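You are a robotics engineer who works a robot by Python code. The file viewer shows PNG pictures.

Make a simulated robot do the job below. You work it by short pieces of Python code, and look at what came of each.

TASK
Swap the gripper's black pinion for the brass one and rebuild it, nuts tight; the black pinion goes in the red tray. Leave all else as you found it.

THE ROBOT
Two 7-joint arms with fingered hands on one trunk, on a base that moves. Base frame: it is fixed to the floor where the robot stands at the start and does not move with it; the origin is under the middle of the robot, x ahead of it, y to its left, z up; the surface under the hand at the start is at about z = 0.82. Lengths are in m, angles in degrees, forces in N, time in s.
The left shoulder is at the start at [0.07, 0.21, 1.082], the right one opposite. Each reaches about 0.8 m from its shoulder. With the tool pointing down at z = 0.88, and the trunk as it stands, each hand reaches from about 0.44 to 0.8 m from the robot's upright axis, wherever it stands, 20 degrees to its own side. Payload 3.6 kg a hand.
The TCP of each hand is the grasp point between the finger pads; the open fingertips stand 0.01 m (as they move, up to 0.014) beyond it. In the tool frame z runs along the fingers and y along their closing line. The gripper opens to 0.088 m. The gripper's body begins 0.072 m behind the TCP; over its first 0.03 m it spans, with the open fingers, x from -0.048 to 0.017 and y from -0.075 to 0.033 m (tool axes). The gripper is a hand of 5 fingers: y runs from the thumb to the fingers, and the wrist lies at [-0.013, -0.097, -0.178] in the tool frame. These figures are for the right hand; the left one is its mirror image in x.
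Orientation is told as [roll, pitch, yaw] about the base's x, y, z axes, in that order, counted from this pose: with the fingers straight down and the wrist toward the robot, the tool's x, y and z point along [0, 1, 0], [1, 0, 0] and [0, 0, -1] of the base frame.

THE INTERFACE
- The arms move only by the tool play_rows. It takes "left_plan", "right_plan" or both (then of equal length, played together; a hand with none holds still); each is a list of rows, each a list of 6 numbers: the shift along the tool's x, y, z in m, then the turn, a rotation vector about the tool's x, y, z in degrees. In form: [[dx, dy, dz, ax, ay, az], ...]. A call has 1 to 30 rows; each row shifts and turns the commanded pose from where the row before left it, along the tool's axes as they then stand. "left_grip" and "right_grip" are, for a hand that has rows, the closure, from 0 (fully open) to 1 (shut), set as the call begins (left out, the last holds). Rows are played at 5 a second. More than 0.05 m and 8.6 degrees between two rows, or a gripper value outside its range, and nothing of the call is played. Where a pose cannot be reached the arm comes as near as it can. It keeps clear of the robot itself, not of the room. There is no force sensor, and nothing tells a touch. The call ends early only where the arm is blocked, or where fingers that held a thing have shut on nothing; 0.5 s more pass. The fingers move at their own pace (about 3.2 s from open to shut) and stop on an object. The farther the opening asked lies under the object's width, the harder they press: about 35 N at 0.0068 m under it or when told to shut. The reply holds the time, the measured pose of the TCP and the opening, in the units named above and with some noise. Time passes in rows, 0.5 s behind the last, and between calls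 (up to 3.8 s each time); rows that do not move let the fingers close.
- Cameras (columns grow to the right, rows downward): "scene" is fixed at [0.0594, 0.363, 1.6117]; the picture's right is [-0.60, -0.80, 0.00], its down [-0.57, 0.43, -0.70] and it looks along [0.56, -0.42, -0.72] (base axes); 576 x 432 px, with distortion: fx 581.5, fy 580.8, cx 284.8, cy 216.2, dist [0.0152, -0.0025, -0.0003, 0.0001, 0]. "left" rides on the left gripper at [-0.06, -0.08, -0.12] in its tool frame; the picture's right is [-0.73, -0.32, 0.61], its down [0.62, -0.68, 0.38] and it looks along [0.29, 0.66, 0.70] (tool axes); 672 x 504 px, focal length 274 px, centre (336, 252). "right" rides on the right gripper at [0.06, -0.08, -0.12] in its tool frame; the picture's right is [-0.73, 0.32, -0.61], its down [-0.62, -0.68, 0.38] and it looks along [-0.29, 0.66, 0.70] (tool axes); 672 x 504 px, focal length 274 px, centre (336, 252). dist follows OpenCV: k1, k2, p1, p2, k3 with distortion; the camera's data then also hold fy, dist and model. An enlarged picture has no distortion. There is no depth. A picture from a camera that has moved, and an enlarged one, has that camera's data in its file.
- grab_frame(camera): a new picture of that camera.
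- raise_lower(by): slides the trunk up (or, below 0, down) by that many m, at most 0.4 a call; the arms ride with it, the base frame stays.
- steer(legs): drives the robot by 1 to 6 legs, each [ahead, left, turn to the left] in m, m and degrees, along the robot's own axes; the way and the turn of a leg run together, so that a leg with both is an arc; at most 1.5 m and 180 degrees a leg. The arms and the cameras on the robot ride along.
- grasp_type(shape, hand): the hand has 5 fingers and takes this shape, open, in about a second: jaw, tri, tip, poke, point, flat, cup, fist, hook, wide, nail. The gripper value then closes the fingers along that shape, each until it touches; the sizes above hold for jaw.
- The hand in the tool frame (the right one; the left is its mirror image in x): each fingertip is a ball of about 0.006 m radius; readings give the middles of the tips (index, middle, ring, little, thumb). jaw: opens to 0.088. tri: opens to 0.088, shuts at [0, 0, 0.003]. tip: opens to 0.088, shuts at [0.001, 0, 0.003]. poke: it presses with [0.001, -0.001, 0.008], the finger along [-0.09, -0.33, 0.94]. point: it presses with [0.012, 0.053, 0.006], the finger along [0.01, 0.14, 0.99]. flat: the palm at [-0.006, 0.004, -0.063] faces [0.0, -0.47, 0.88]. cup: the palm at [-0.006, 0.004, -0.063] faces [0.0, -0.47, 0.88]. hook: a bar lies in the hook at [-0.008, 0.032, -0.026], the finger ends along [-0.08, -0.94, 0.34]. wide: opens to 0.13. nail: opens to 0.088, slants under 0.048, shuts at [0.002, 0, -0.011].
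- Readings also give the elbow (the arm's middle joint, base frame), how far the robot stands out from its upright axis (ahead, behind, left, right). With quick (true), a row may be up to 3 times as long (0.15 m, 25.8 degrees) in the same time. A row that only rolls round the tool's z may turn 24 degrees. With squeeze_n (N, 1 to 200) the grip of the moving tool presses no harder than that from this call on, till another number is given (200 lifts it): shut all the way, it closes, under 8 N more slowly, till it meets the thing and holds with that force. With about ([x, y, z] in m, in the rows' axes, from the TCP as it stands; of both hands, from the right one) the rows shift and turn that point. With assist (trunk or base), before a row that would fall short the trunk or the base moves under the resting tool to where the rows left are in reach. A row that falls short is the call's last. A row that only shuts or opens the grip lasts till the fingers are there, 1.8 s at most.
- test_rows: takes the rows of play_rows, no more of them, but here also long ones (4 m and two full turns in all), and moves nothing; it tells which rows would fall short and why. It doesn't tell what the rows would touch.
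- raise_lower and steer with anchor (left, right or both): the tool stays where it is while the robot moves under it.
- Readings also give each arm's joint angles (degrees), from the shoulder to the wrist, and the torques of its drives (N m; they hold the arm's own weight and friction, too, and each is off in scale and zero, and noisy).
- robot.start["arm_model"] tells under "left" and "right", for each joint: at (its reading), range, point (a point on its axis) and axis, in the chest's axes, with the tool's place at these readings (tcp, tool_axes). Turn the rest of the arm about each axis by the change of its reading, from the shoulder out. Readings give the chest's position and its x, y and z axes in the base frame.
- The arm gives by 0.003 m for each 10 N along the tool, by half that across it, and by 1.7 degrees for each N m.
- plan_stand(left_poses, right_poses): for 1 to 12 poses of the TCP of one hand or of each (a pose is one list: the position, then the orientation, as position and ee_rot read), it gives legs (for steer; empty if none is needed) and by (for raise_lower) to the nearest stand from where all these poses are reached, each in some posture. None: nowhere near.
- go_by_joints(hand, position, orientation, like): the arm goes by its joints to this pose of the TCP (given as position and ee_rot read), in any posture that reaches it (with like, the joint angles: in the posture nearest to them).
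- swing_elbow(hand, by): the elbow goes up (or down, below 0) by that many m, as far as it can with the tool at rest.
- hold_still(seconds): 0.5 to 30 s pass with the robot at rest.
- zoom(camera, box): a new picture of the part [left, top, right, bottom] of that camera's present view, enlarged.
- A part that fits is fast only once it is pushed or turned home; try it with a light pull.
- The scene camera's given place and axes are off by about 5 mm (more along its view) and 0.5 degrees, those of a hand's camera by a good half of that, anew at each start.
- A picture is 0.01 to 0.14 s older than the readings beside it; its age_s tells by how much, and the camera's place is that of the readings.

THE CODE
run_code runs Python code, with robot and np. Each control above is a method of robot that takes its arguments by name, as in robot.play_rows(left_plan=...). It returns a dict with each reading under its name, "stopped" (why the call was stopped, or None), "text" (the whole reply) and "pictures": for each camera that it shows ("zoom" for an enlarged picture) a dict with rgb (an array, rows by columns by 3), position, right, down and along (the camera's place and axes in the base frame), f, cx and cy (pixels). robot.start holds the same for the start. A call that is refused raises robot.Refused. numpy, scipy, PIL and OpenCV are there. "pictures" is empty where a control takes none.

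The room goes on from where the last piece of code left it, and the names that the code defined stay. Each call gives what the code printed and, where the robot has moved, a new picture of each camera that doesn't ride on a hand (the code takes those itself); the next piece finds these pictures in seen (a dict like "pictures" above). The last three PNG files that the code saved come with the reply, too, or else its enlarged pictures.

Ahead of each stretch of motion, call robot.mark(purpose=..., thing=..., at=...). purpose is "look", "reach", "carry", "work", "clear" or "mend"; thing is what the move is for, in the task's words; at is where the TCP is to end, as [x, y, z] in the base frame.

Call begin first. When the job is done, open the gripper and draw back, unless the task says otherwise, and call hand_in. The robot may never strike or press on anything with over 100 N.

Request:
begin()

```text
The code runs in /workdir/runs/start0.
clock: 0.0
left_position: [0.4762, 0.3094, 1.0561]
left_ee_rot: [0.0, 0.2, 0.1]
left_width: 0.0875
left_shape: jaw
left_fingertips: [[-0.0055, 0.049, 0.0023], [0.0092, 0.0499, 0.0025], [0.0224, 0.0502, 0.0], [0.0361, 0.0479, -0.0171], [0.0006, -0.0501, 0.0016]]
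left_joint angles: [121.7, 74.5, -95.8, 117.6, 83.6, -80.9, 43.7]
left_joint torques: [8.22, -4.67, 5.58, -1.51, -0.28, 0.4, 0.03]
left_elbow: [0.1649, 0.4985, 1.1372]
right_position: [0.5325, -0.1258, 1.025]
right_ee_rot: [0.1, 0.1, 0.0]
right_width: 0.0875
right_shape: jaw
right_fingertips: [[0.005, 0.0488, 0.0024], [-0.009, 0.0502, 0.0027], [-0.0229, 0.0491, 0.0005], [-0.0351, 0.0474, -0.0157], [-0.0005, -0.0504, 0.0018]]
right_joint angles: [111.7, 42.6, -93.6, 110.3, -105.6, 80.9, -110.8]
right_joint torques: [12.96, -2.39, 6.16, -1.61, -0.4, -0.2, -0.06]
right_elbow: [0.3011, -0.3954, 1.1721]
trunk travel left (down, up): [-0.617, 0.323]
robot x, y, heading: [0.0019, 0.0027, 0.2]
stands out: [0.597, 0.267, 0.566, 0.459]
chest position: [0.0029, 0.0006, 1.0817]
chest axes: [[1.0, 0.0, -0.0025], [0.0, 1.0, -0.0006], [0.0025, 0.0006, 1.0]]
at 0 s; pictures: scene
```

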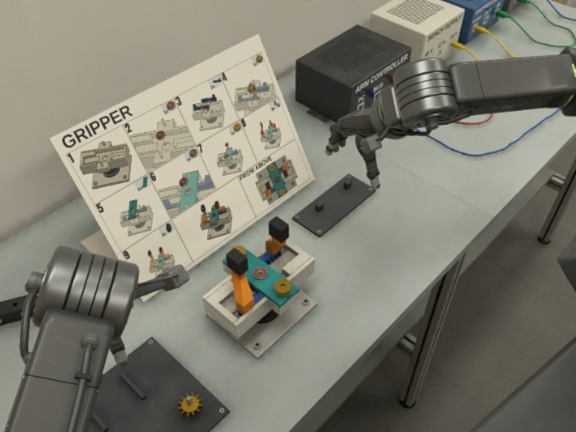

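```python
from PIL import Image
import cv2, json
print(robot.start.keys())
print(robot.start['arm_model'])
def sv(p,name):
    Image.fromarray(np.asarray(p['rgb']).astype('uint8')).save(name)
def Z(cam,box,name):
    r=robot.zoom(camera=cam,box=box); p=r['pictures']['zoom']; sv(p,name); return p
z1=Z('scene',[40,90,200,210],'a.png')
z2=Z('scene',[160,30,320,150],'b.png')
z3=Z('scene',[180,210,340,370],'c.png')
print({k:v for k,v in z1.items() if k!='rgb'}, z1['rgb'].shape)
```

```text
dict_keys(['stopped', 'text', 'clock', 'left_position', 'left_ee_rot', 'left_width', 'left_shape', 'left_fingertips', 'left_joint angles', 'left_joint torques', 'left_elbow', 'right_position', 'right_ee_rot', 'right_width', 'right_shape', 'right_fingertips', 'right_joint angles', 'right_joint torques', 'right_elbow', 'trunk travel left (down, up)', 'robot x, y, heading', 'stands out', 'chest position', 'chest axes', 'pictures', 'arm_model'])
{'left': {'at': [121.71, 74.52, -95.82, 117.57, 83.57, -80.94, 43.65], 'range': [[-66.0, 170.0], [-23.0, 147.0], [-147.0, 147.0], [2.0, 144.0], [-164.0, 164.0], [-81.0, 81.0], [-172.0, 172.0]], 'point': [[0.0673, 0.1417, 0.0004], [0.0673, 0.2096, 0.0005], [0.0881, 0.2983, 0.0135], [0.1621, 0.4975, 0.0561], [0.2415, 0.4552, 0.0939], [0.3731, 0.3203, 0.1546], [0.4064, 0.3203, 0.1109]], 'axis': [[0.0, -1.0, -0.0006], [-0.5277, -0.0005, 0.8494], [-0.2267, -0.9636, -0.1415], [0.442, 0.0276, -0.8966], [-0.6644, 0.6816, -0.3065], [-0.5493, -0.7235, -0.4181], [-0.605, -0.0007, 0.7962]], 'slides': [False, False, False, False, False, False, False], 'tcp': [0.4707, 0.3078, -0.0228], 'tool_axes': [[-0.0004, 1.0, 0.0006], [1.0, 0.0004, 0.004], [0.004, 0.0006, -1.0]]}, 'right': {'at': [111.72, 42.63, -93.63, 110.25, -105.63, 80.92, -110.77], 'range': [[-66.0, 170.0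], [-23.0, 147.0], [-147.0, 147.0], [2.0, 144.0], [-164.0, 164.0], [-81.0, 81.0], [-172.0, 172.0]], 'point': [[0.0673, -0.1431, 0.0002], [0.0673, -0.211, 0.0002], [0.1301, -0.2733, 0.0254], [0.2956, -0.3974, 0.0897], [0.3557, -0.3225, 0.1073], [0.4299, -0.1397, 0.1245], [0.4631, -0.1397, 0.0807]], 'axis': [[0.0, -1.0, -0.0006], [0.3725, 0.0006, -0.9281], [0.6828, -0.6775, 0.2736], [-0.3319, 0.046, 0.9422], [0.3743, 0.9232, 0.0869], [-0.7444, 0.3551, -0.5655], [0.605, 0.0004, -0.7962]], 'slides': [False, False, False, False, False, False, False], 'tcp': [0.5275, -0.127, -0.053], 'tool_axes': [[0.0001, 1.0, 0.0006], [1.0, -0.0001, 0.004], [0.004, 0.0006, -1.0]]}}
{'position': array([0.0594, 0.363 , 1.6117]), 'right': array([-0.602 , -0.7985,  0.    ]), 'down': array([-0.5733,  0.4322, -0.6961]), 'along': array([ 0.5558, -0.419 , -0.718 ]), 'f': 2099.9, 'cx': 881.9, 'cy': 456.5, 'age_s': 0.071} (435, 576, 3)
at 0 s; pictures: a.png, b.png, c.png
```

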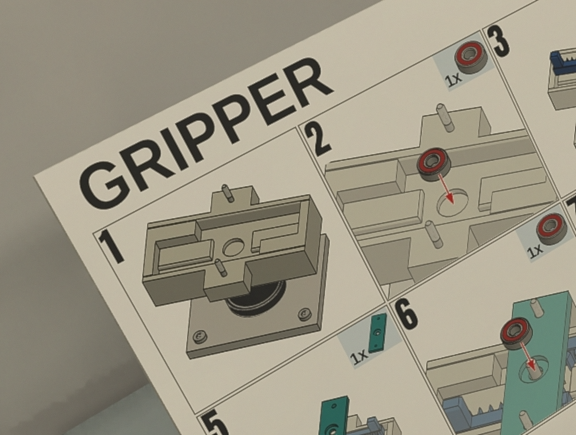

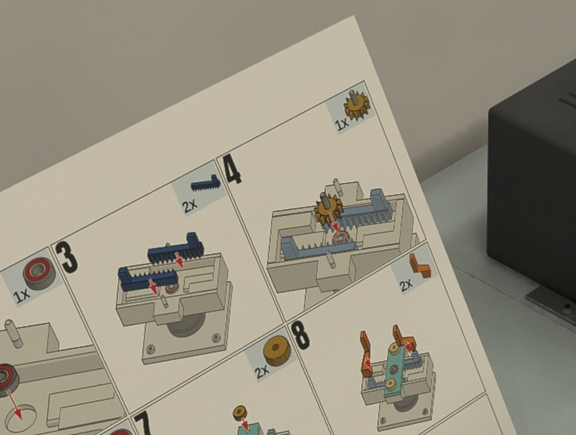

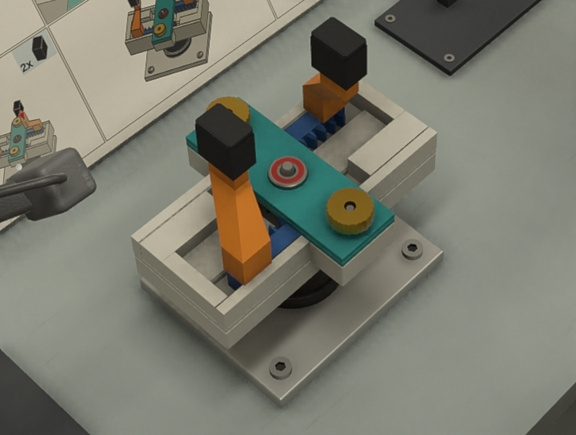

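```python
z1=Z('scene',[100,155,220,245],'a.png')
z2=Z('scene',[195,100,315,190],'b.png')
z3=Z('scene',[120,190,260,300],'c.png')
```

```text
at 0 s; pictures: a.png, b.png, c.png
```

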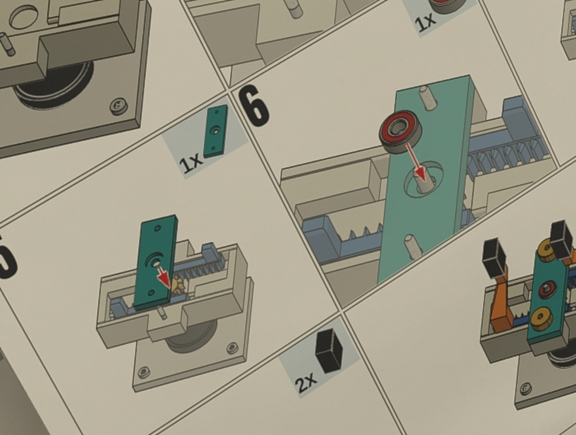

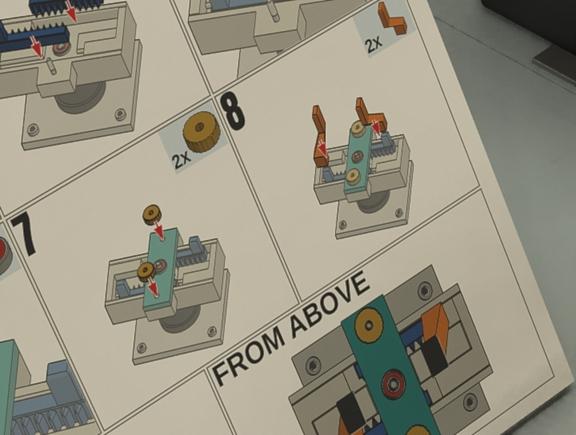

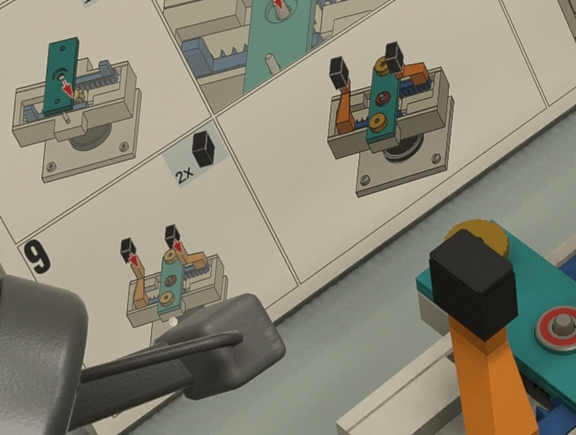

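```python
def G(cam,name):
    r=robot.grab_frame(camera=cam); p=r['pictures'][cam]; sv(p,name); return p
l0=G('left','a.png'); r0=G('right','b.png')
z3=Z('scene',[70,312,230,432],'c.png')
for p in (l0,r0): print({k:v for k,v in p.items() if k!='rgb'})
```

```text
{'position': array([0.3963, 0.25  , 1.1762]), 'right': array([-0.3247, -0.7263, -0.6058]), 'down': array([-0.6812,  0.6239, -0.3829]), 'along': array([ 0.6561,  0.2883, -0.6973]), 'f': 274.4, 'cx': 336.0, 'cy': 252.0, 'age_s': 0.019}
{'position': array([ 0.4542, -0.0673,  1.1459]), 'right': array([ 0.3229, -0.7256,  0.6075]), 'down': array([-0.6809, -0.624 , -0.3834]), 'along': array([ 0.6573, -0.29  , -0.6956]), 'f': 274.4, 'cx': 336.0, 'cy': 252.0, 'age_s': 0.038}
at 0 s; pictures: a.png, b.png, c.png
```

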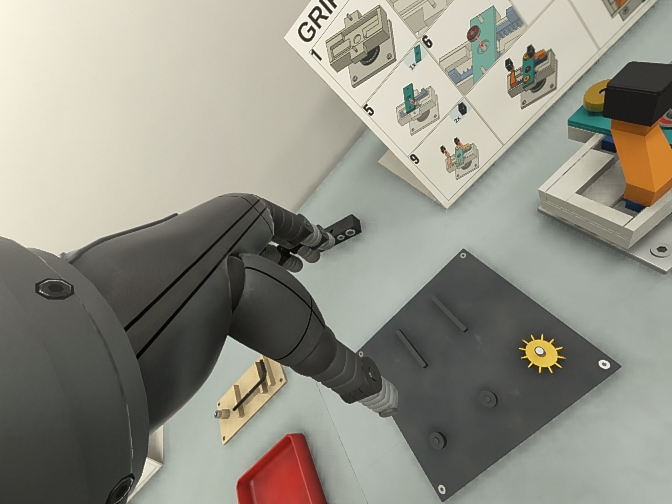

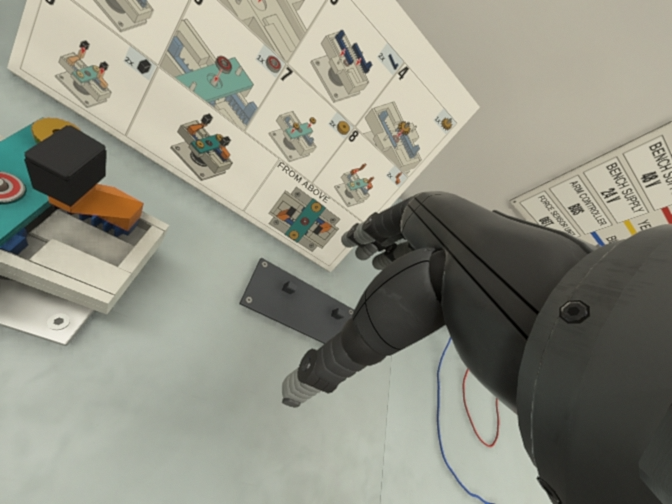

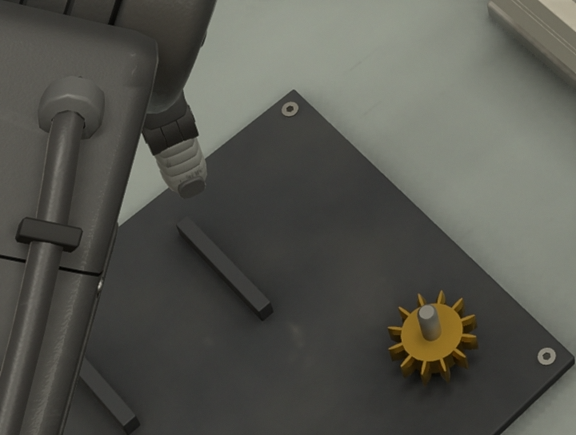

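```python
z1=Z('scene',[240,140,320,220],'a.png')
z2=Z('left',[350,240,630,504],'b.png')
z3=Z('left',[130,330,370,504],'c.png')
```

```text
at 0 s; pictures: a.png, b.png, c.png
```

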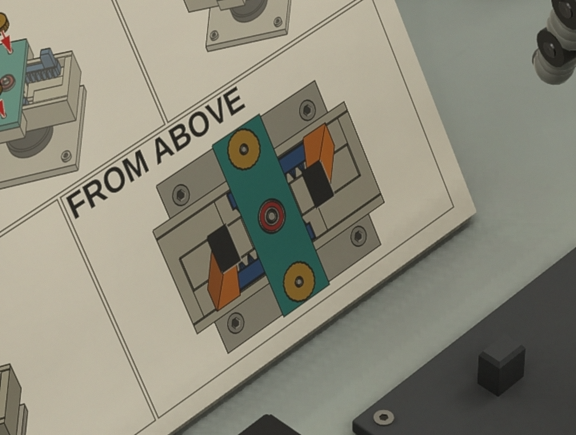

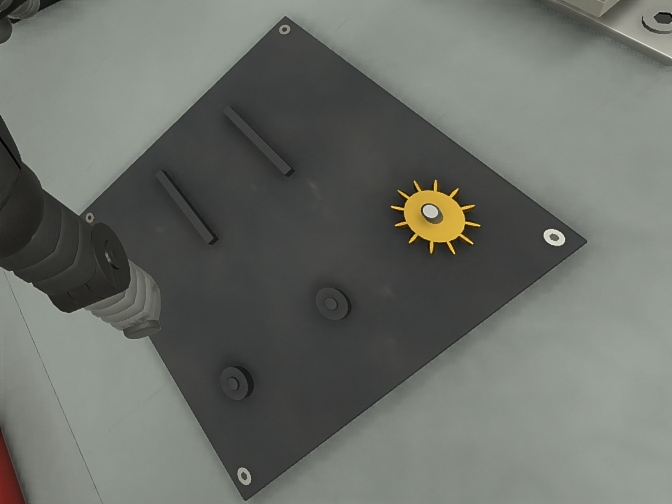

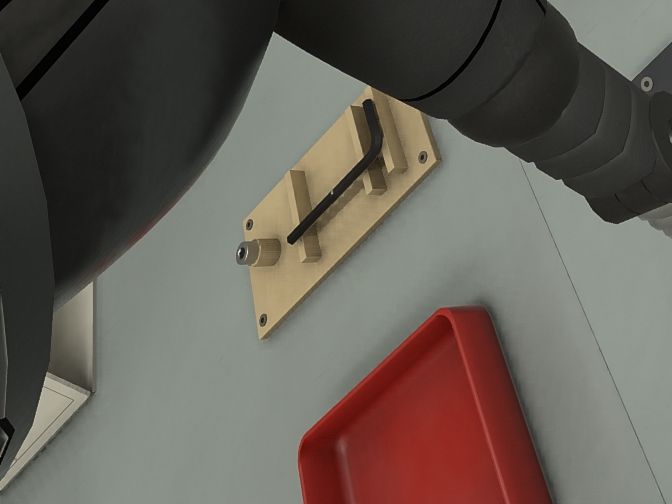

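```python
zs=Z('scene',[215,215,311,311],'a.png')
zl=Z('left',[512,40,672,280],'b.png')
zr=Z('right',[0,100,200,350],'c.png')
for p in (zs,zl,zr): print({k:v for k,v in p.items() if k!='rgb'},p['rgb'].shape)
```

```text
{'position': array([0.0594, 0.363 , 1.6117]), 'right': array([-0.602 , -0.7985,  0.    ]), 'down': array([-0.5733,  0.4322, -0.6961]), 'along': array([ 0.5558, -0.419 , -0.718 ]), 'f': 2632.3, 'cx': 386.5, 'cy': 5.4, 'age_s': 0.071} (435, 576, 3)
{'position': array([0.3963, 0.25  , 1.1762]), 'right': array([-0.3247, -0.7263, -0.6058]), 'down': array([-0.6812,  0.6239, -0.3829]), 'along': array([ 0.6561,  0.2883, -0.6973]), 'f': 576.2, 'cx': -33.6, 'cy': 445.2, 'age_s': 0.019} (504, 672, 3)
{'position': array([ 0.4542, -0.0673,  1.1459]), 'right': array([ 0.3229, -0.7256,  0.6075]), 'down': array([-0.6809, -0.624 , -0.3834]), 'along': array([ 0.6573, -0.29  , -0.6956]), 'f': 553.2, 'cx': 677.4, 'cy': 306.4, 'age_s': 0.038} (504, 672, 3)
at 0 s; pictures: a.png, b.png, c.png
```

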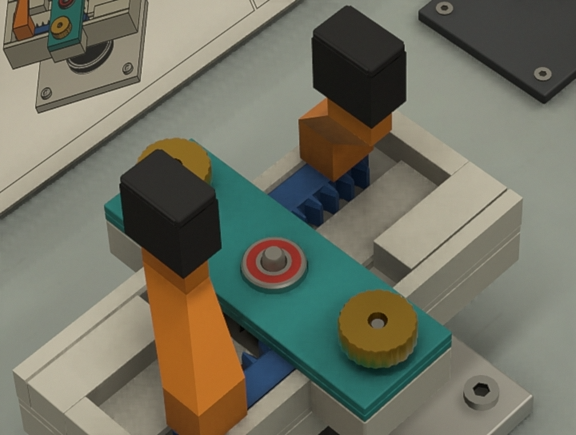

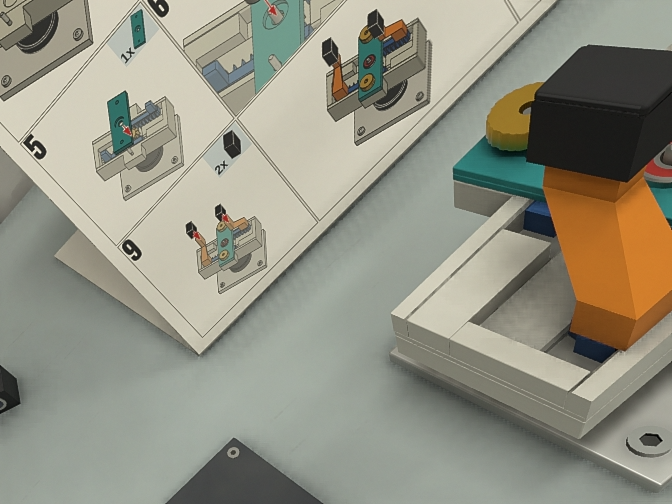

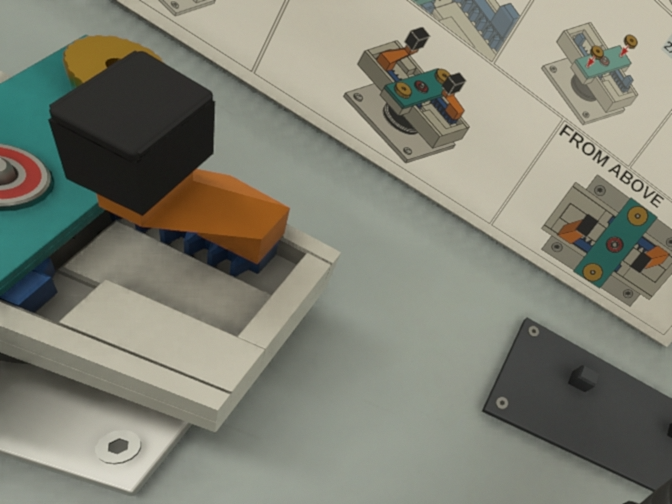

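```python
def ray(p,u,v):
    x=(u-p['cx'])/p['f']; y=(v-p['cy'])/p.get('fy',p['f'])
    if 'dist' in p and p['dist'] is not None:
        K=np.array([[p['f'],0,p['cx']],[0,p.get('fy',p['f']),p['cy']],[0,0,1]])
        q=cv2.undistortPoints(np.array([[[u,v]]],float),K,np.array(p['dist'],float))[0,0]; x,y=q
    d=np.array(p['right'])*x+np.array(p['down'])*y+np.array(p['along'])
    return np.array(p['position'],float),d/np.linalg.norm(d)
def tri(*obs):
    A=np.zeros((3,3));b=np.zeros(3);R=[ray(*o) for o in obs]
    for o,d in R:
        M=np.eye(3)-np.outer(d,d);A+=M;b+=M@o
    X=np.linalg.solve(A,b)
    return X.round(4),[round(float(np.linalg.norm(np.cross(X-o,d))),4) for o,d in R]
def onz(p,u,v,z):
    o,d=ray(p,u,v); return (o+d*(z-o[2])/d[2]).round(4)
def proj(p,X):
    X=np.array(X,float)-p['position']; z=X@p['along']
    return np.stack([p['cx']+p['f']*(X@p['right'])/z,p['cy']+p.get('fy',p['f'])*(X@p['down'])/z],-1)
print('shaft top',tri((zs,273,253),(zr,0,165)))
print('screw near right',tri((zs,481,391),(zr,118,446)))
print('body corner near right',tri((zs,522,199),(zr,217,413)))
print('right plate screw',tri((zs,543,73),(zr,502,403)),tri((zs,445,8),(zr,534,331)))
print('right pad top corners',tri((zs,370,76),(zr,51,103)),tri((zs,405,48),(zr,135,157)),tri((zs,347,5),(zr,214,96)),tri((zs,312,32),(zr,138,51)))
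print('left pad',tri((zs,121,180),(zl,586,46)),tri((zs,180,228),(zl,633,112)),tri((zs,121,180),(zl,533,96)))
print('cover far left corner',tri((zs,105,205),(zl,454,166)))
print('body far left corner',tri((zs,13,372),(zl,391,313)))
print(robot.start['pictures']['scene'].keys())
```

```text
shaft top (array([0.5265, 0.0596, 0.9203]), [0.0011, 0.0011])
screw near right (array([ 0.4894, -0.0033,  0.8296]), [0.0006, 0.0006])
body corner near right (array([ 0.5029, -0.0307,  0.9048]), [0.0001, 0.0001])
right plate screw (array([ 0.6008, -0.1244,  0.8239]), [0.0004, 0.0004]) (array([ 0.6545, -0.1154,  0.8237]), [0.0008, 0.0008])
right pad top corners (array([0.5186, 0.0251, 0.9933]), [0.002, 0.002]) (array([0.5209, 0.0084, 0.9926]), [0.0009, 0.0009]) (array([0.5465, 0.0124, 0.9935]), [0.0005, 0.0005]) (array([0.5433, 0.0289, 0.994 ]), [0.0006, 0.0006])
left pad (array([0.4984, 0.1282, 1.033 ]), [0.0007, 0.0007]) (array([0.5008, 0.1085, 0.9936]), [0.0001, 0.0001]) (array([0.5232, 0.1144, 0.9978]), [0.0007, 0.0007])
cover far left corner (array([0.5715, 0.0956, 0.9256]), [0.001, 0.001])
body far left corner (array([0.5356, 0.155 , 0.92  ]), [0.0004, 0.0004])
dict_keys(['position', 'right', 'down', 'along', 'f', 'cx', 'cy', 'fy', 'dist', 'model', 'age_s', 'rgb'])
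at 0 s; pictures: none, as the robot has not moved
```

```python
def mosaic(cam,box,s=6,W=None):
    # stitch zooms into one virtual pinhole picture
    l,t,r,b=box
    w,h=(576,432) if cam=='scene' else (672,504)
    bw,bh=w//s,h//s
    out=None
    xs=list(range(l,r-bw,bw-6))+[r-bw]; ys=list(range(t,b-bh,bh-6))+[b-bh]
    for y in ys:
        for x in xs:
            p=robot.zoom(camera=cam,box=[x,y,x+bw,y+bh])['pictures']['zoom']
            if out is None:
                out={k:v for k,v in p.items() if k!='rgb'}
                img=np.zeros((int((b-t)*s),int((r-l)*s),3),np.uint8)
            k=out['f']/p['f']
            M=np.array([[k,0,out['cx']-k*p['cx']],[0,k,out['cy']-k*p['cy']]])
            wi=cv2.warpAffine(p['rgb'],M,img.shape[1::-1]); m=cv2.warpAffine(np.full(p['rgb'].shape[:2],255,np.uint8),M,img.shape[1::-1])
            img[m==255]=wi[m==255]
    out['rgb']=img
    return out
M0=mosaic('scene',[195,210,325,365]); sv(M0,'a.png')
M1=mosaic('scene',[90,330,240,432]); sv(M1,'b.png')
M2=mosaic('scene',[285,165,385,245]); sv(M2,'c.png')
print(M0['rgb'].shape,M0['f'])
```

```text
(930, 780, 3) 3489.8
at 0 s; pictures: a.png, b.png, c.png
```

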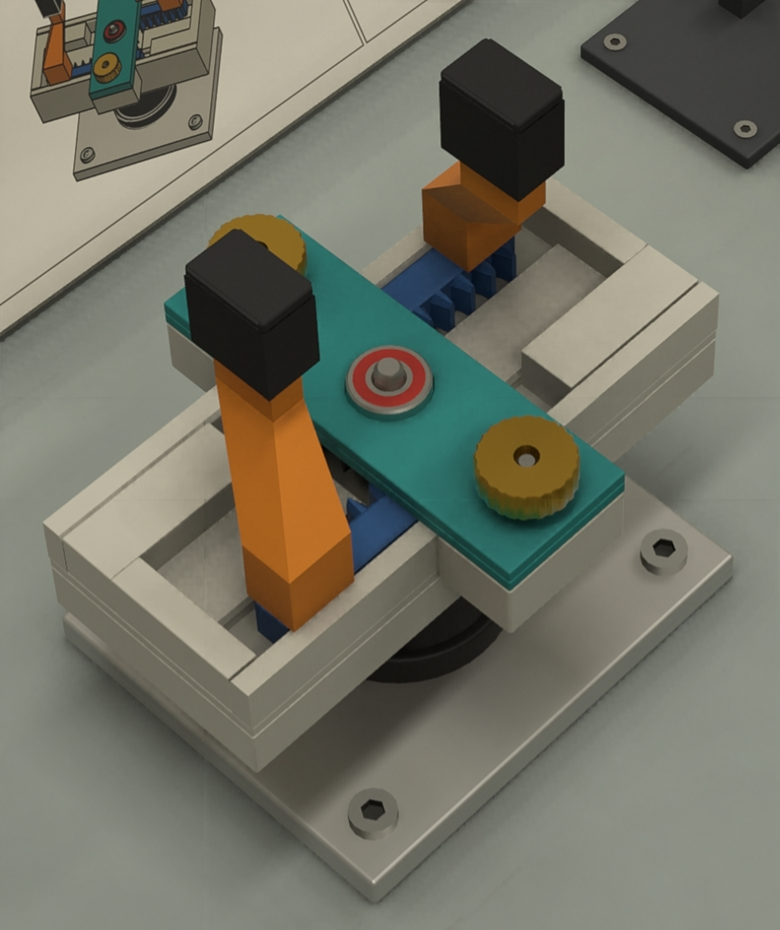

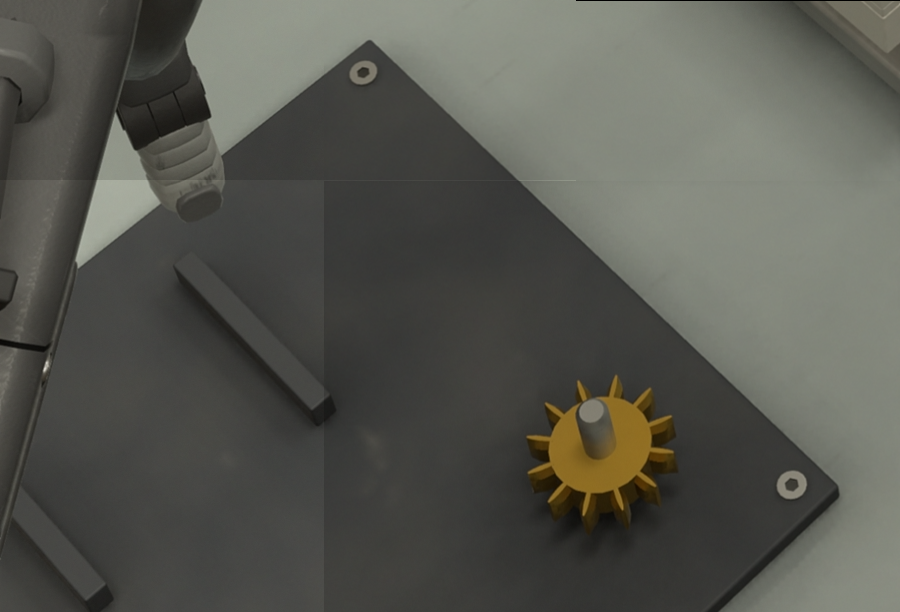

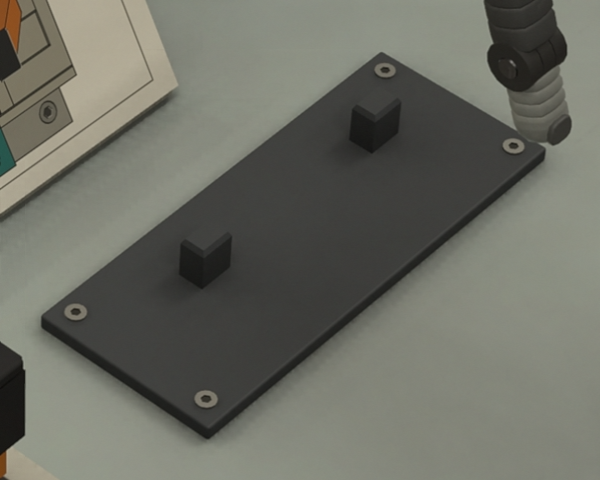

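```python
L1=mosaic('left',[504,50,672,280],4); sv(L1,'a.png')
L2=mosaic('left',[350,240,630,504],4); sv(L2,'b.png')
R1=mosaic('right',[0,110,180,350],4); sv(R1,'c.png')
R2=mosaic('right',[220,240,390,370],4)
```

```text
at 0 s; pictures: a.png, b.png, c.png
```

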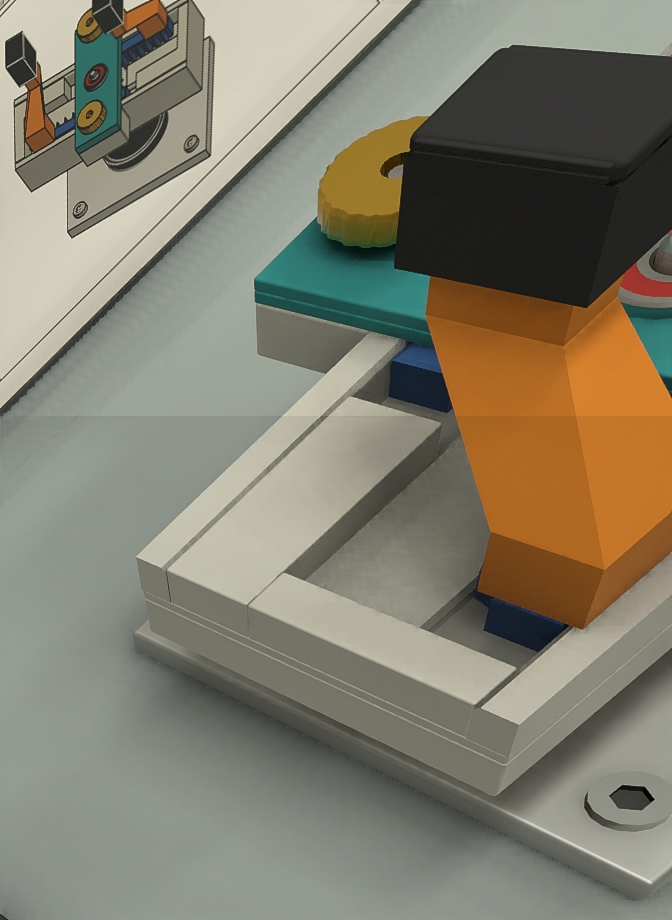

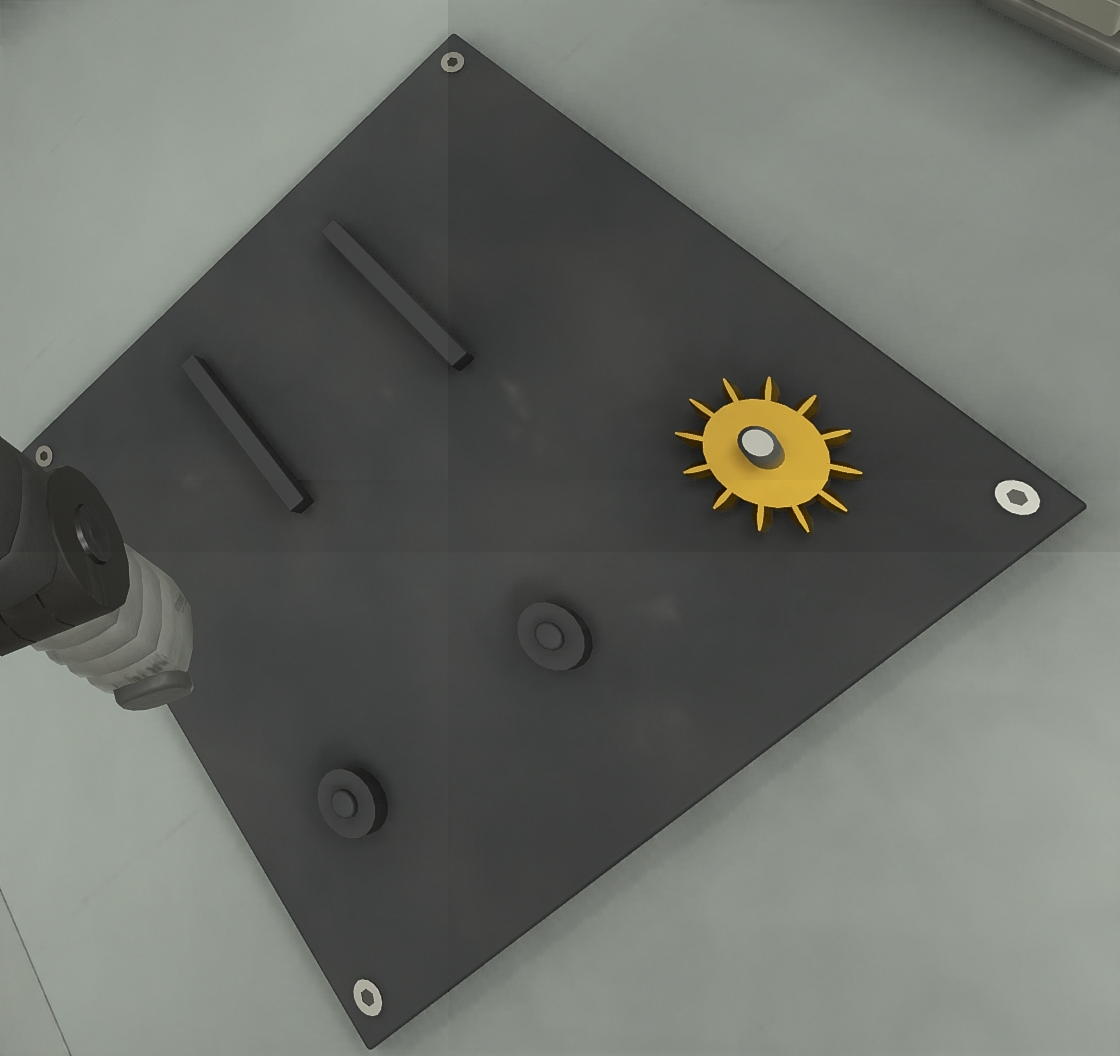

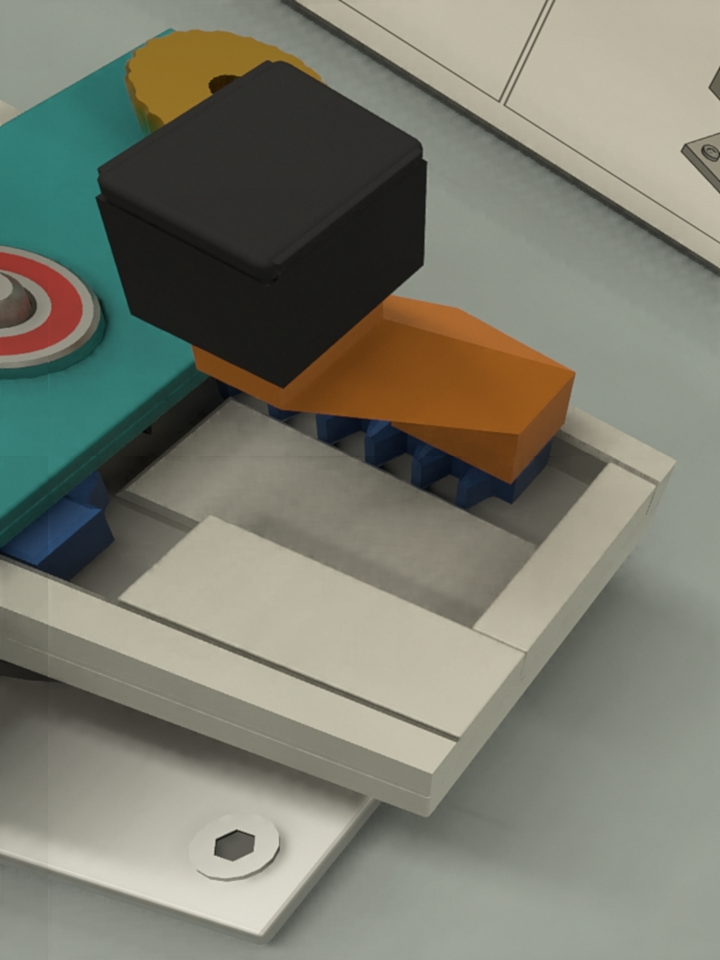

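```python
from scipy.spatial.transform import Rotation as Rot
R0=np.array([[0,1,0],[1,0,0],[0,0,-1.]]).T
def Rof(rpy): return Rot.from_euler('xyz',rpy,degrees=True).as_matrix()@R0
def rpyof(R): return Rot.from_matrix(R@R0.T).as_euler('xyz',degrees=True)
for i in range(4):
    r=robot.grab_frame(camera='right'); p=r['pictures']['right']
    print(r.keys() if i==0 else '',p['position'],p['along'],r.get('right_position'),r.get('right_ee_rot'))
print(r['text'])
sv(R2,'a.png')
print('body far left',tri((M0,44,523),(L1,136,557)))
print('body near left',tri((M0,249,697),(L1,521,725)))
print('body near right',tri((M0,718,295),(R1,431,771)))
print('body far right',onz(R1,676,461,.905))
print('cover far left',tri((M0,165,304),(L1,255,278)))
print('cover far right',tri((M0,281,215),(R1,168,29)))
print('screw near left',tri((M0,373,810),(L1,631,797)))
print('screw near right',tri((M0,664,549),(R1,235,845)))
print('plate near left',tri((M0,374,884),(L1,648,884)))
print('plate near right',tri((M0,731,560),(R1,262,935)))
print('tray screw far right',tri((M1,363,72),(L2,452,62)))
print('tray screw near right',tri((M1,791,485),(L2,1017,497)))
print('brass shaft top',tri((M1,591,410),(L2,758,442)))
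print('brass gear top',tri((M1,599,444),(L2,766,453)))
print('rail',tri((M1,182,261),(L2,329,226)),tri((M1,320,403),(L2,460,358)))
print('far nut',tri((M0,260,249),(L1,403,166),(R1,229,87)))
```

```text
dict_keys(['stopped', 'text', 'taken', 'pictures']) [ 0.4542 -0.0673  1.1459] [ 0.6573 -0.29   -0.6956] None None
 [ 0.4542 -0.0673  1.1459] [ 0.6573 -0.29   -0.6956] None None
 [ 0.4542 -0.0673  1.1459] [ 0.6573 -0.29   -0.6956] None None
 [ 0.4542 -0.0673  1.1459] [ 0.6573 -0.29   -0.6956] None None
taken
body far left (array([0.5359, 0.1548, 0.9197]), [0.0007, 0.0007])
body near left (array([0.4659, 0.1421, 0.9172]), [0.0008, 0.0008])
body near right (array([ 0.5033, -0.0301,  0.9053]), [0.0006, 0.0006])
body far right [ 0.5777 -0.0175  0.905 ]
cover far left (array([0.5723, 0.0954, 0.9243]), [0.001, 0.001])
cover far right (array([0.562 , 0.066 , 0.9506]), [0.001, 0.001])
screw near left (array([0.4618, 0.1126, 0.8442]), [0.001, 0.001])
screw near right (array([ 0.4894, -0.0034,  0.8298]), [0.0006, 0.0006])
plate near left (array([0.4473, 0.1229, 0.8386]), [0.0011, 0.0011])
plate near right (array([ 0.4788, -0.0186,  0.8237]), [0.0007, 0.0007])
tray screw far right (array([0.5676, 0.2365, 0.8382]), [0.0004, 0.0004])
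tray screw near right (array([0.4103, 0.21  , 0.8355]), [0.0008, 0.0008])
brass shaft top (array([0.4367, 0.2432, 0.8708]), [0.0006, 0.0006])
brass gear top (array([0.4363, 0.2433, 0.8551]), [0.0004, 0.0004])
rail (array([0.5468, 0.2971, 0.8379]), [0.0003, 0.0003]) (array([0.4921, 0.2879, 0.8402]), [0.0, 0.0])
far nut (array([0.5696, 0.0676, 0.9301]), [0.0004, 0.0028, 0.0025])
at 0 s; pictures: a.png
```

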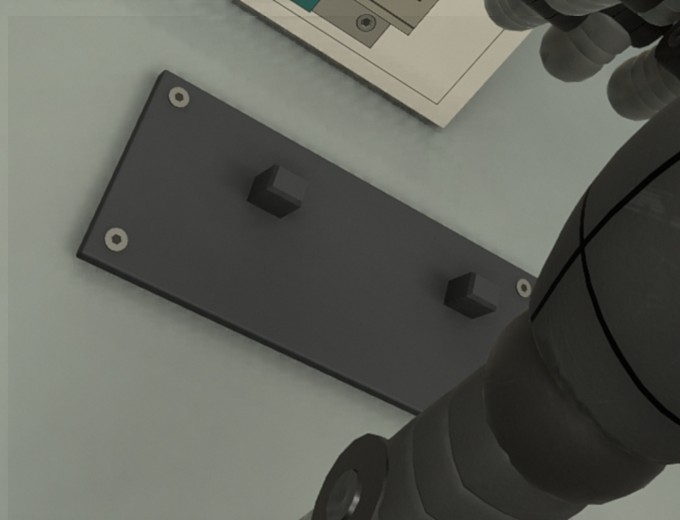

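```python
from scipy.optimize import least_squares
PAR=dict(cx=.526,cy=.06,th=9.5,ba=.037,bb=.085,zb=.905,ca=.058,cb=.02,zc=.912,sa=.047,sb=.057,zs=.83,na=.043,zn=.925,zsh=.92,
 lx=.48,ly=.31,lth=9.5,la=.08,lb=.09,zp=.824, rx=.64,ry=-.19,rth=9.5,ra=.027,rb=.07)
FREE={}
def fr(x,y,th,a,b,z):
    c,s=np.cos(np.radians(th)),np.sin(np.radians(th)); return np.array([x+a*c-b*s,y+a*s+b*c,z])
def PT(n,P):
    if isinstance(n,str): return np.array([P[n+'.x'],P[n+'.y'],P[n+'.z']])
    k,i,j=n; g=lambda a,b,z: fr(P['cx'],P['cy'],P['th'],a,b,z)
    if k=='body': return g(i*P['ba'],j*P['bb'],P['zb'])
    if k=='cover': return g(i*P['ca'],j*P['cb'],P['zc'])
    if k=='screw': return g(i*P['sa'],j*P['sb'],P['zs'])
    if k=='nut': return g(i*P['na'],0,P['zn'])
    if k=='shaft': return g(0,0,P['zsh'])
    if k=='ls': return fr(P['lx'],P['ly'],P['lth'],i*P['la'],j*P['lb'],P['zp'])
    if k=='rs': return fr(P['rx'],P['ry'],P['rth'],i*P['ra'],j*P['rb'],P['zp'])
    return EXTRA[k](P,i,j)
EXTRA={}
OBS=[] # (cam, view id, pic, name, u,v, sigma)
def add(cam,vid,p,lst,sig=1.5):
    q={k:v for k,v in p.items() if k!='rgb'}
    for n,u,v in lst: OBS.append((cam,vid,q,n,u,v,sig))
def free(n,X):
    for k,x in zip('xyz',X): PAR[n+'.'+k]=float(x)
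CAL={c:np.zeros(6) for c in('scene','left','right')}; VW={}
def corr(p,c,w=None):
    A=np.array([p['right'],p['down'],p['along']],float).T
    U,_,Vt=np.linalg.svd(A);A=U@Vt
    c=np.array(c) if w is None else np.array(c)+w
    q=dict(p); q['position']=np.array(p['position'])+A@c[:3]; B=A@Rot.from_rotvec(c[3:]).as_matrix()
    q['right'],q['down'],q['along']=B.T; return q
def C(p,cam,vid=None): return corr(p,CAL[cam],VW.get(vid))
def BA(show=True):
    keys=list(PAR); vids=sorted({o[1] for o in OBS if o[0]!='scene'})
    x0=np.r_[[PAR[k] for k in keys],CAL['scene'],CAL['left'],CAL['right'],np.concatenate([VW.get(v,np.zeros(6)) for v in vids])]
    n=len(keys)
    def un(x):
        return dict(zip(keys,x[:n])),dict(scene=x[n:n+6],left=x[n+6:n+12],right=x[n+12:n+18]),{v:x[n+18+6*i:n+24+6*i] for i,v in enumerate(vids)}
    def res(x):
        P,Cc,V=un(x);r=[];cache={}
        for cam,vid,p,nm,u,v,s in OBS:
            if id(p) not in cache: cache[id(p)]=corr(p,Cc[cam],V.get(vid))
            r+=list((proj(cache[id(p)],PT(nm,P))-[u,v])/s)
        r+=list(Cc['scene']/np.array([.004,.004,.008,.007,.007,.007]))
        for h in('left','right'): r+=list(Cc[h]/np.array([.0022,.0022,.004,.004,.004,.004]))
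        for v in vids: r+=list(V[v]/np.array([.0004]*3+[.0015]*3))
        r+=list((x[:n]-x0[:n])/np.array([30 if k.endswith('th') else .1 for k in keys]))
        return np.array(r)
    s=least_squares(res,x0,x_scale='jac',loss='soft_l1',f_scale=2)
    P,Cc,V=un(s.x);PAR.update(P);CAL.update(Cc);VW.update(V)
    sd=np.sqrt(np.diag(np.linalg.pinv(s.jac.T@s.jac)))
    if show:
        print(', '.join(f'{k}={P[k]:.4f}±{e:.4f}' for k,e in zip(keys,sd)))
        for c in Cc: print(c,(Cc[c][:3]*1000).round(1),np.degrees(Cc[c][3:]).round(2))
        rr=res(s.x)[:2*len(OBS)].reshape(-1,2)
        print('rms',np.sqrt((rr**2).mean()))
        for o,e in zip(OBS,rr):
            if np.abs(e).max()>2: print(o[1],o[3],(e*o[6]).round(1))
add('scene','s',M0,[(('body',1,1),44,523),(('body',-1,1),249,697),(('body',-1,-1),718,295),(('cover',1,1),165,304),(('cover',1,-1),281,215),(('cover',-1,1),510,577),(('cover',-1,-1),624,474),(('screw',-1,1),373,810),(('screw',-1,-1),664,549),(('nut',-1,0),526,456),(('shaft',0,0),388,366)])
add('scene','s',M1,[(('ls',1,-1),363,72),(('ls',-1,-1),791,485),('brass',591,410)])
add('scene','s',M2,[(('rs',1,1),75,312),(('rs',-1,1),206,399),(('rs',1,-1),385,70),(('rs',-1,-1),513,146)])
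add('left','l0',L1,[(('body',1,1),136,557),(('body',-1,1),521,725),(('cover',1,1),255,278),(('screw',-1,1),631,797)])
add('left','l0',L2,[(('ls',1,-1),452,62),(('ls',-1,-1),1017,497),(('ls',1,1),44,456),(('ls',-1,1),368,997),('brass',758,442)])
add('right','r0',R1,[(('body',-1,-1),431,771),(('body',1,-1),676,461),(('cover',1,1),168,29),(('screw',-1,-1),235,845)])
add('right','r0',R2,[(('rs',1,1),179,97),(('rs',-1,1),116,239),(('rs',1,-1),524,288)])
free('brass',[.44,.24,.86])
BA()
```

```text
cx=0.5218±0.0029, cy=0.0621±0.0019, th=9.5768±0.1816, ba=0.0371±0.0004, bb=0.0855±0.0008, zb=0.9071±0.0041, ca=0.0620±0.0006, cb=0.0209±0.0003, zc=0.9149±0.0040, sa=0.0462±0.0005, sb=0.0564±0.0006, zs=0.8313±0.0048, na=0.0478±0.0007, zn=0.9294±0.0040, zsh=0.9236±0.0040, lx=0.4787±0.0028, ly=0.3198±0.0028, lth=9.4566±0.1896, la=0.0824±0.0009, lb=0.0973±0.0011, zp=0.8242±0.0050, rx=0.6366±0.0040, ry=-0.1945±0.0037, rth=9.5637±0.2427, ra=0.0272±0.0004, rb=0.0776±0.0009, brass.x=0.4405±0.0026, brass.y=0.2442±0.0022, brass.z=0.8606±0.0047
scene [-2.  -4.5 -6.9] [-0.35  0.13  0.14]
left [ 0.3 -1.3  2.9] [-0.25 -0.16 -0.13]
right [-1.8  1.4 -3.3] [-0.09 -0.1   0.08]
rms 0.36770338801093405
at 0 s; pictures: none, as the robot has not moved
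```

```python
def toG(X):
    c,s=np.cos(np.radians(PAR['th'])),np.sin(np.radians(PAR['th']));d=np.array(X)-[PAR['cx'],PAR['cy'],PAR['zb']]
    return (np.array([d[0]*c+d[1]*s,-d[0]*s+d[1]*c,d[2]])*1000).round(1)
def Gp(a,b,z): return fr(PAR['cx'],PAR['cy'],PAR['th'],a/1e3,b/1e3,PAR['zb']+z/1e3)
m0,m1,m2=[C(m,'scene') for m in (M0,M1,M2)];l1,l2=[C(m,'left','l0') for m in (L1,L2)];r1,r2=[C(m,'right','r0') for m in (R1,R2)]
def T(n,*o):
    X,e=tri(*o);print(n,toG(X),X,e)
T('R pad bottom near-left',(m0,518,200),(r1,132,314))
T('R pad bottom near-right',(m0,564,165),(r1,285,387))
T('R pad shoulder near-left',(m0,517,136),(r1,97,198))
T('R pad shoulder near-right',(m0,564,100),(r1,270,281))
T('R pad shoulder far-left',(m0,440,84),(r1,272,65))
T('R fing bottom near-right',(m0,515,236),(r1,512,483))
T('far nut',(m0,260,249),(l1,403,166),(r1,229,87))
T('L pad bottom far-left',(m0,191,341),(l1,395,268))
T('L pad bottom near-left',(m0,269,400),(l1,586,307))
T('L fing bottom far-left',(m0,248,595),(l1,478,591))
T('L fing bottom near-left',(m0,293,630),(l1,584,628))
T('L fing socket top near-left',(m0,290,578),(l1,604,570))
T('rail',(m1,182,261),(l2,329,226));T('rail',(m1,320,403),(l2,460,358))
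T('gear top',(m1,599,444),(l2,766,453))
T('peg1',(m2,205,236),(r2,289,181));T('peg2',(m2,376,102),(r2,484,288))
for n,u,v,z in [('rail2',190,358,.832),('rail2',299,502,.832),('peg',548,636,.835),('peg',343,803,.835),('rail1',329,226,.832),('rail1',460,358,.832),('tooth',675,434,.843),('tooth',862,473,.843),('shaft',741,442,.86),('shaft',774,443,.86),('pegd',518,632,.83),('pegd',586,640,.83),('pin',535,636,.835),('pin',562,637,.835)]: print(n,onz(l2,u,v,z),toG(onz(l2,u,v,z)))
for n,u,v,z in [('nut',474,458,.9294),('nut',579,456,.9294),('hole',513,456,.9294),('hole',540,456,.9294),('bear',346,378,.917),('bear',433,378,.917),('Lpad',186,266,.996),('Lpad',236,229,.996),('Lpad',314,284,.996),('Lpad',264,324,.996),('Rpad',442,74,.996),('Rpad',488,39,.996),('Rpad',562,91,.996),('Rpad',517,126,.996)]: print(n,toG(onz(m0,u,v,z)))
lf=C(l0,'left','l0')
for u,v in [(238,483),(292,433),(303,433),(327,503),(240,503)]: print('red',onz(lf,u,v,.84),onz(lf,u,v,.82))
sc=C(robot.start['pictures']['scene'],'scene')
print('sheet bottom',onz(lf,447,208,.82),onz(sc,314,181,.82))
T('sheet top right',(sc,257,34),(C(r0,'right','r0'),479,106))
T('sheet top left',(sc,50,139),(lf,284,38))
```

```text
R pad bottom near-left [-13.1 -34.5  61.4] [0.5146 0.0259 0.9685] [0.0005, 0.0005]
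R pad bottom near-right [-13.  -51.1  60.9] [0.5175 0.0096 0.968 ] [0.0002, 0.0002]
R pad shoulder near-left [-13.  -34.3  85. ] [0.5147 0.0261 0.9921] [0.0004, 0.0004]
R pad shoulder near-right [-12.8 -50.8  85.2] [0.5176 0.0099 0.9923] [0.0, 0.0]
R pad shoulder far-left [ 12.9 -33.5  85.9] [0.5401 0.0312 0.993 ] [0.0003, 0.0003]
R fing bottom near-right [ 17.8 -65.2  -2.9] [5.502e-01 8.000e-04 9.042e-01] [0.0001, 0.0001]
far nut [47.5  0.2 23.1] [0.5686 0.0702 0.9302] [0.0009, 0.0008, 0.0003]
L pad bottom far-left [13.5 51.4 61.3] [0.5265 0.115  0.9684] [0.0002, 0.0002]
L pad bottom near-left [-12.7  50.7  60.8] [0.5008 0.11   0.9679] [0.0003, 0.0003]
L fing bottom far-left [-15.8  65.5   0.1] [0.4953 0.1241 0.9072] [0.0001, 0.0001]
L fing bottom near-left [-32.7  66.4   2.9] [0.4785 0.1221 0.91  ] [0.0002, 0.0002]
L fing socket top near-left [-32.1  65.7  22.4] [0.4792 0.1216 0.9295] [0.0008, 0.0008]
rail [ 70.  229.  -79.5] [0.5527 0.2996 0.8276] [0.0002, 0.0002]
rail [ 13.5 228.9 -77.7] [0.497  0.2901 0.8294] [0.0002, 0.0002]
gear top [-50.2 193.2 -62.7] [0.4401 0.2443 0.8444] [0.0001, 0.0001]
peg1 [  80.2 -235.3  -66.5] [ 0.64   -0.1566  0.8406] [0.0002, 0.0002]
peg2 [  78.6 -318.7  -64.4] [ 0.6523 -0.2391  0.8427] [0.0002, 0.0002]
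rail2 [0.5403 0.3611 0.832 ] [ 68.  291.7 -75.1]
rail2 [0.4858 0.3524 0.832 ] [ 12.8 292.2 -75.1]
peg [0.4292 0.3118 0.835 ] [-49.8 261.6 -72.1]
peg [0.4179 0.381  0.835 ] [-49.4 331.7 -72.1]
rail1 [0.5505 0.2988 0.832 ] [ 67.7 228.6 -75.1]
rail1 [0.4962 0.2897 0.832 ] [ 12.6 228.7 -75.1]
tooth [0.4524 0.2572 0.843 ] [-36.  203.9 -64.1]
tooth [0.4284 0.2316 0.843 ] [-63.9 182.7 -64.1]
shaft [0.4421 0.2469 0.86  ] [-47.8 195.5 -47.1]
shaft [0.439  0.2418 0.86  ] [-51.7 191.  -47.1]
pegd [0.4333 0.3187 0.83  ] [-44.6 267.7 -77.1]
pegd [0.4254 0.3054 0.83  ] [-54.6 255.9 -77.1]
pin [0.4305 0.3146 0.835 ] [-48.  264.2 -72.1]
pin [0.4278 0.3091 0.835 ] [-51.6 259.2 -72.1]
nut [-38.9   9.2  22.3]
nut [-57.3  -8.9  22.3]
hole [-45.5   2.2  22.3]
hole [-50.3  -2.4  22.3]
bear [9.1 6.7 9.9]
bear [-7.1 -8.4  9.9]
Lpad [13.1 50.5 88.9]
Lpad [12.9 34.7 88.9]
Lpad [-12.5  33.9  88.9]
Lpad [-12.6  50.1  88.9]
Rpad [ 12.5 -34.2  88.9]
Rpad [ 12.6 -50.5  88.9]
Rpad [-12.8 -50.2  88.9]
Rpad [-12.7 -34.3  88.9]
red [0.4789 0.6987 0.84  ] [0.4837 0.7255 0.82  ]
red [0.4985 0.5717 0.84  ] [0.5044 0.5909 0.82  ]
red [0.4908 0.5516 0.84  ] [0.4963 0.5697 0.82  ]
red [0.4112 0.5383 0.84  ] [0.4119 0.5555 0.82  ]
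red [0.4548 0.6974 0.84  ] [0.4582 0.7241 0.82  ]
sheet bottom [0.6538 0.2096 0.82  ] [ 0.7123 -0.2042  0.82  ]
sheet top right [ 297.8 -299.1  176.8] [ 0.8652 -0.1833  1.0839] [0.0007, 0.0007]
sheet top left [303.9 122.  175.5] [0.8011 0.233  1.0826] [0.0002, 0.0002]
at 0 s; pictures: none, as the robot has not moved
```

```python
AM=robot.start['arm_model']
def fk(h,q):
    m=AM[h];R=np.eye(3);t=np.zeros(3);pts=[];axs=[]
    for i in range(7):
        p=np.array(m['point'][i]);a=np.array(m['axis'][i]);a=a/np.linalg.norm(a)
        pts.append(R@p+t);axs.append(R@a)
        Ri=cv2.Rodrigues(a*np.radians(q[i]-m['at'][i]))[0]
        t=t+R@(p-Ri@p);R=R@Ri
    return R@np.array(m['tcp'])+t,R@np.array(m['tool_axes']).T,np.array(pts),np.array(axs)
def ik(h,p,R,q0,chest):
    lo,hi=np.array(AM[h]['range']).T;q=np.array(q0,float);p=np.array(p)-chest
    def f(q):
        x,Rq,_,_=fk(h,q);return np.r_[(x-p)*100,cv2.Rodrigues(Rq@R.T)[0].ravel()*20,(q-q0)*0.0005,((q-(lo+hi)/2)/((hi-lo)/2))**3*0.03]
    s=least_squares(f,np.clip(q,lo+.1,hi-.1),bounds=(lo,hi),max_nfev=60)
    return s.x,np.linalg.norm(s.fun[:6])
ch0=np.array(robot.start['chest position'])
import time;t0=time.time()
for h in('left','right'):
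  for dz in(0,.15,.3):
    for nm,p in(('near',Gp(-48,0,18)),('far',Gp(48,0,18))):
        ok=[]
        for sg in(1,-1):
            q=np.array(AM[h]['at'])
            for y in range(0,220*sg,15*sg):
                q,e=ik(h,p,Rof([0,0,y]),q,ch0+[0,0,dz])
                if e>.1: break
                ok.append(y)
        print(h,dz,nm,(min(ok),max(ok)) if ok else None)
print(time.time()-t0)
Z('scene',[315,90,435,195],'a.png');Z('right',[260,170,480,420],'b.png')
```

```text
left 0 near (-150, 90)
left 0 far (-120, 75)
left 0.15 near (-165, 105)
left 0.15 far (-120, 75)
left 0.3 near (-165, 105)
left 0.3 far (-90, 75)
right 0 near (-60, 60)
right 0 far (-45, 45)
right 0.15 near (-60, 90)
right 0.15 far (-45, 45)
right 0.3 near (-60, 75)
right 0.3 far (-30, 45)
3.926447868347168
at 0 s; pictures: a.png, b.png
```

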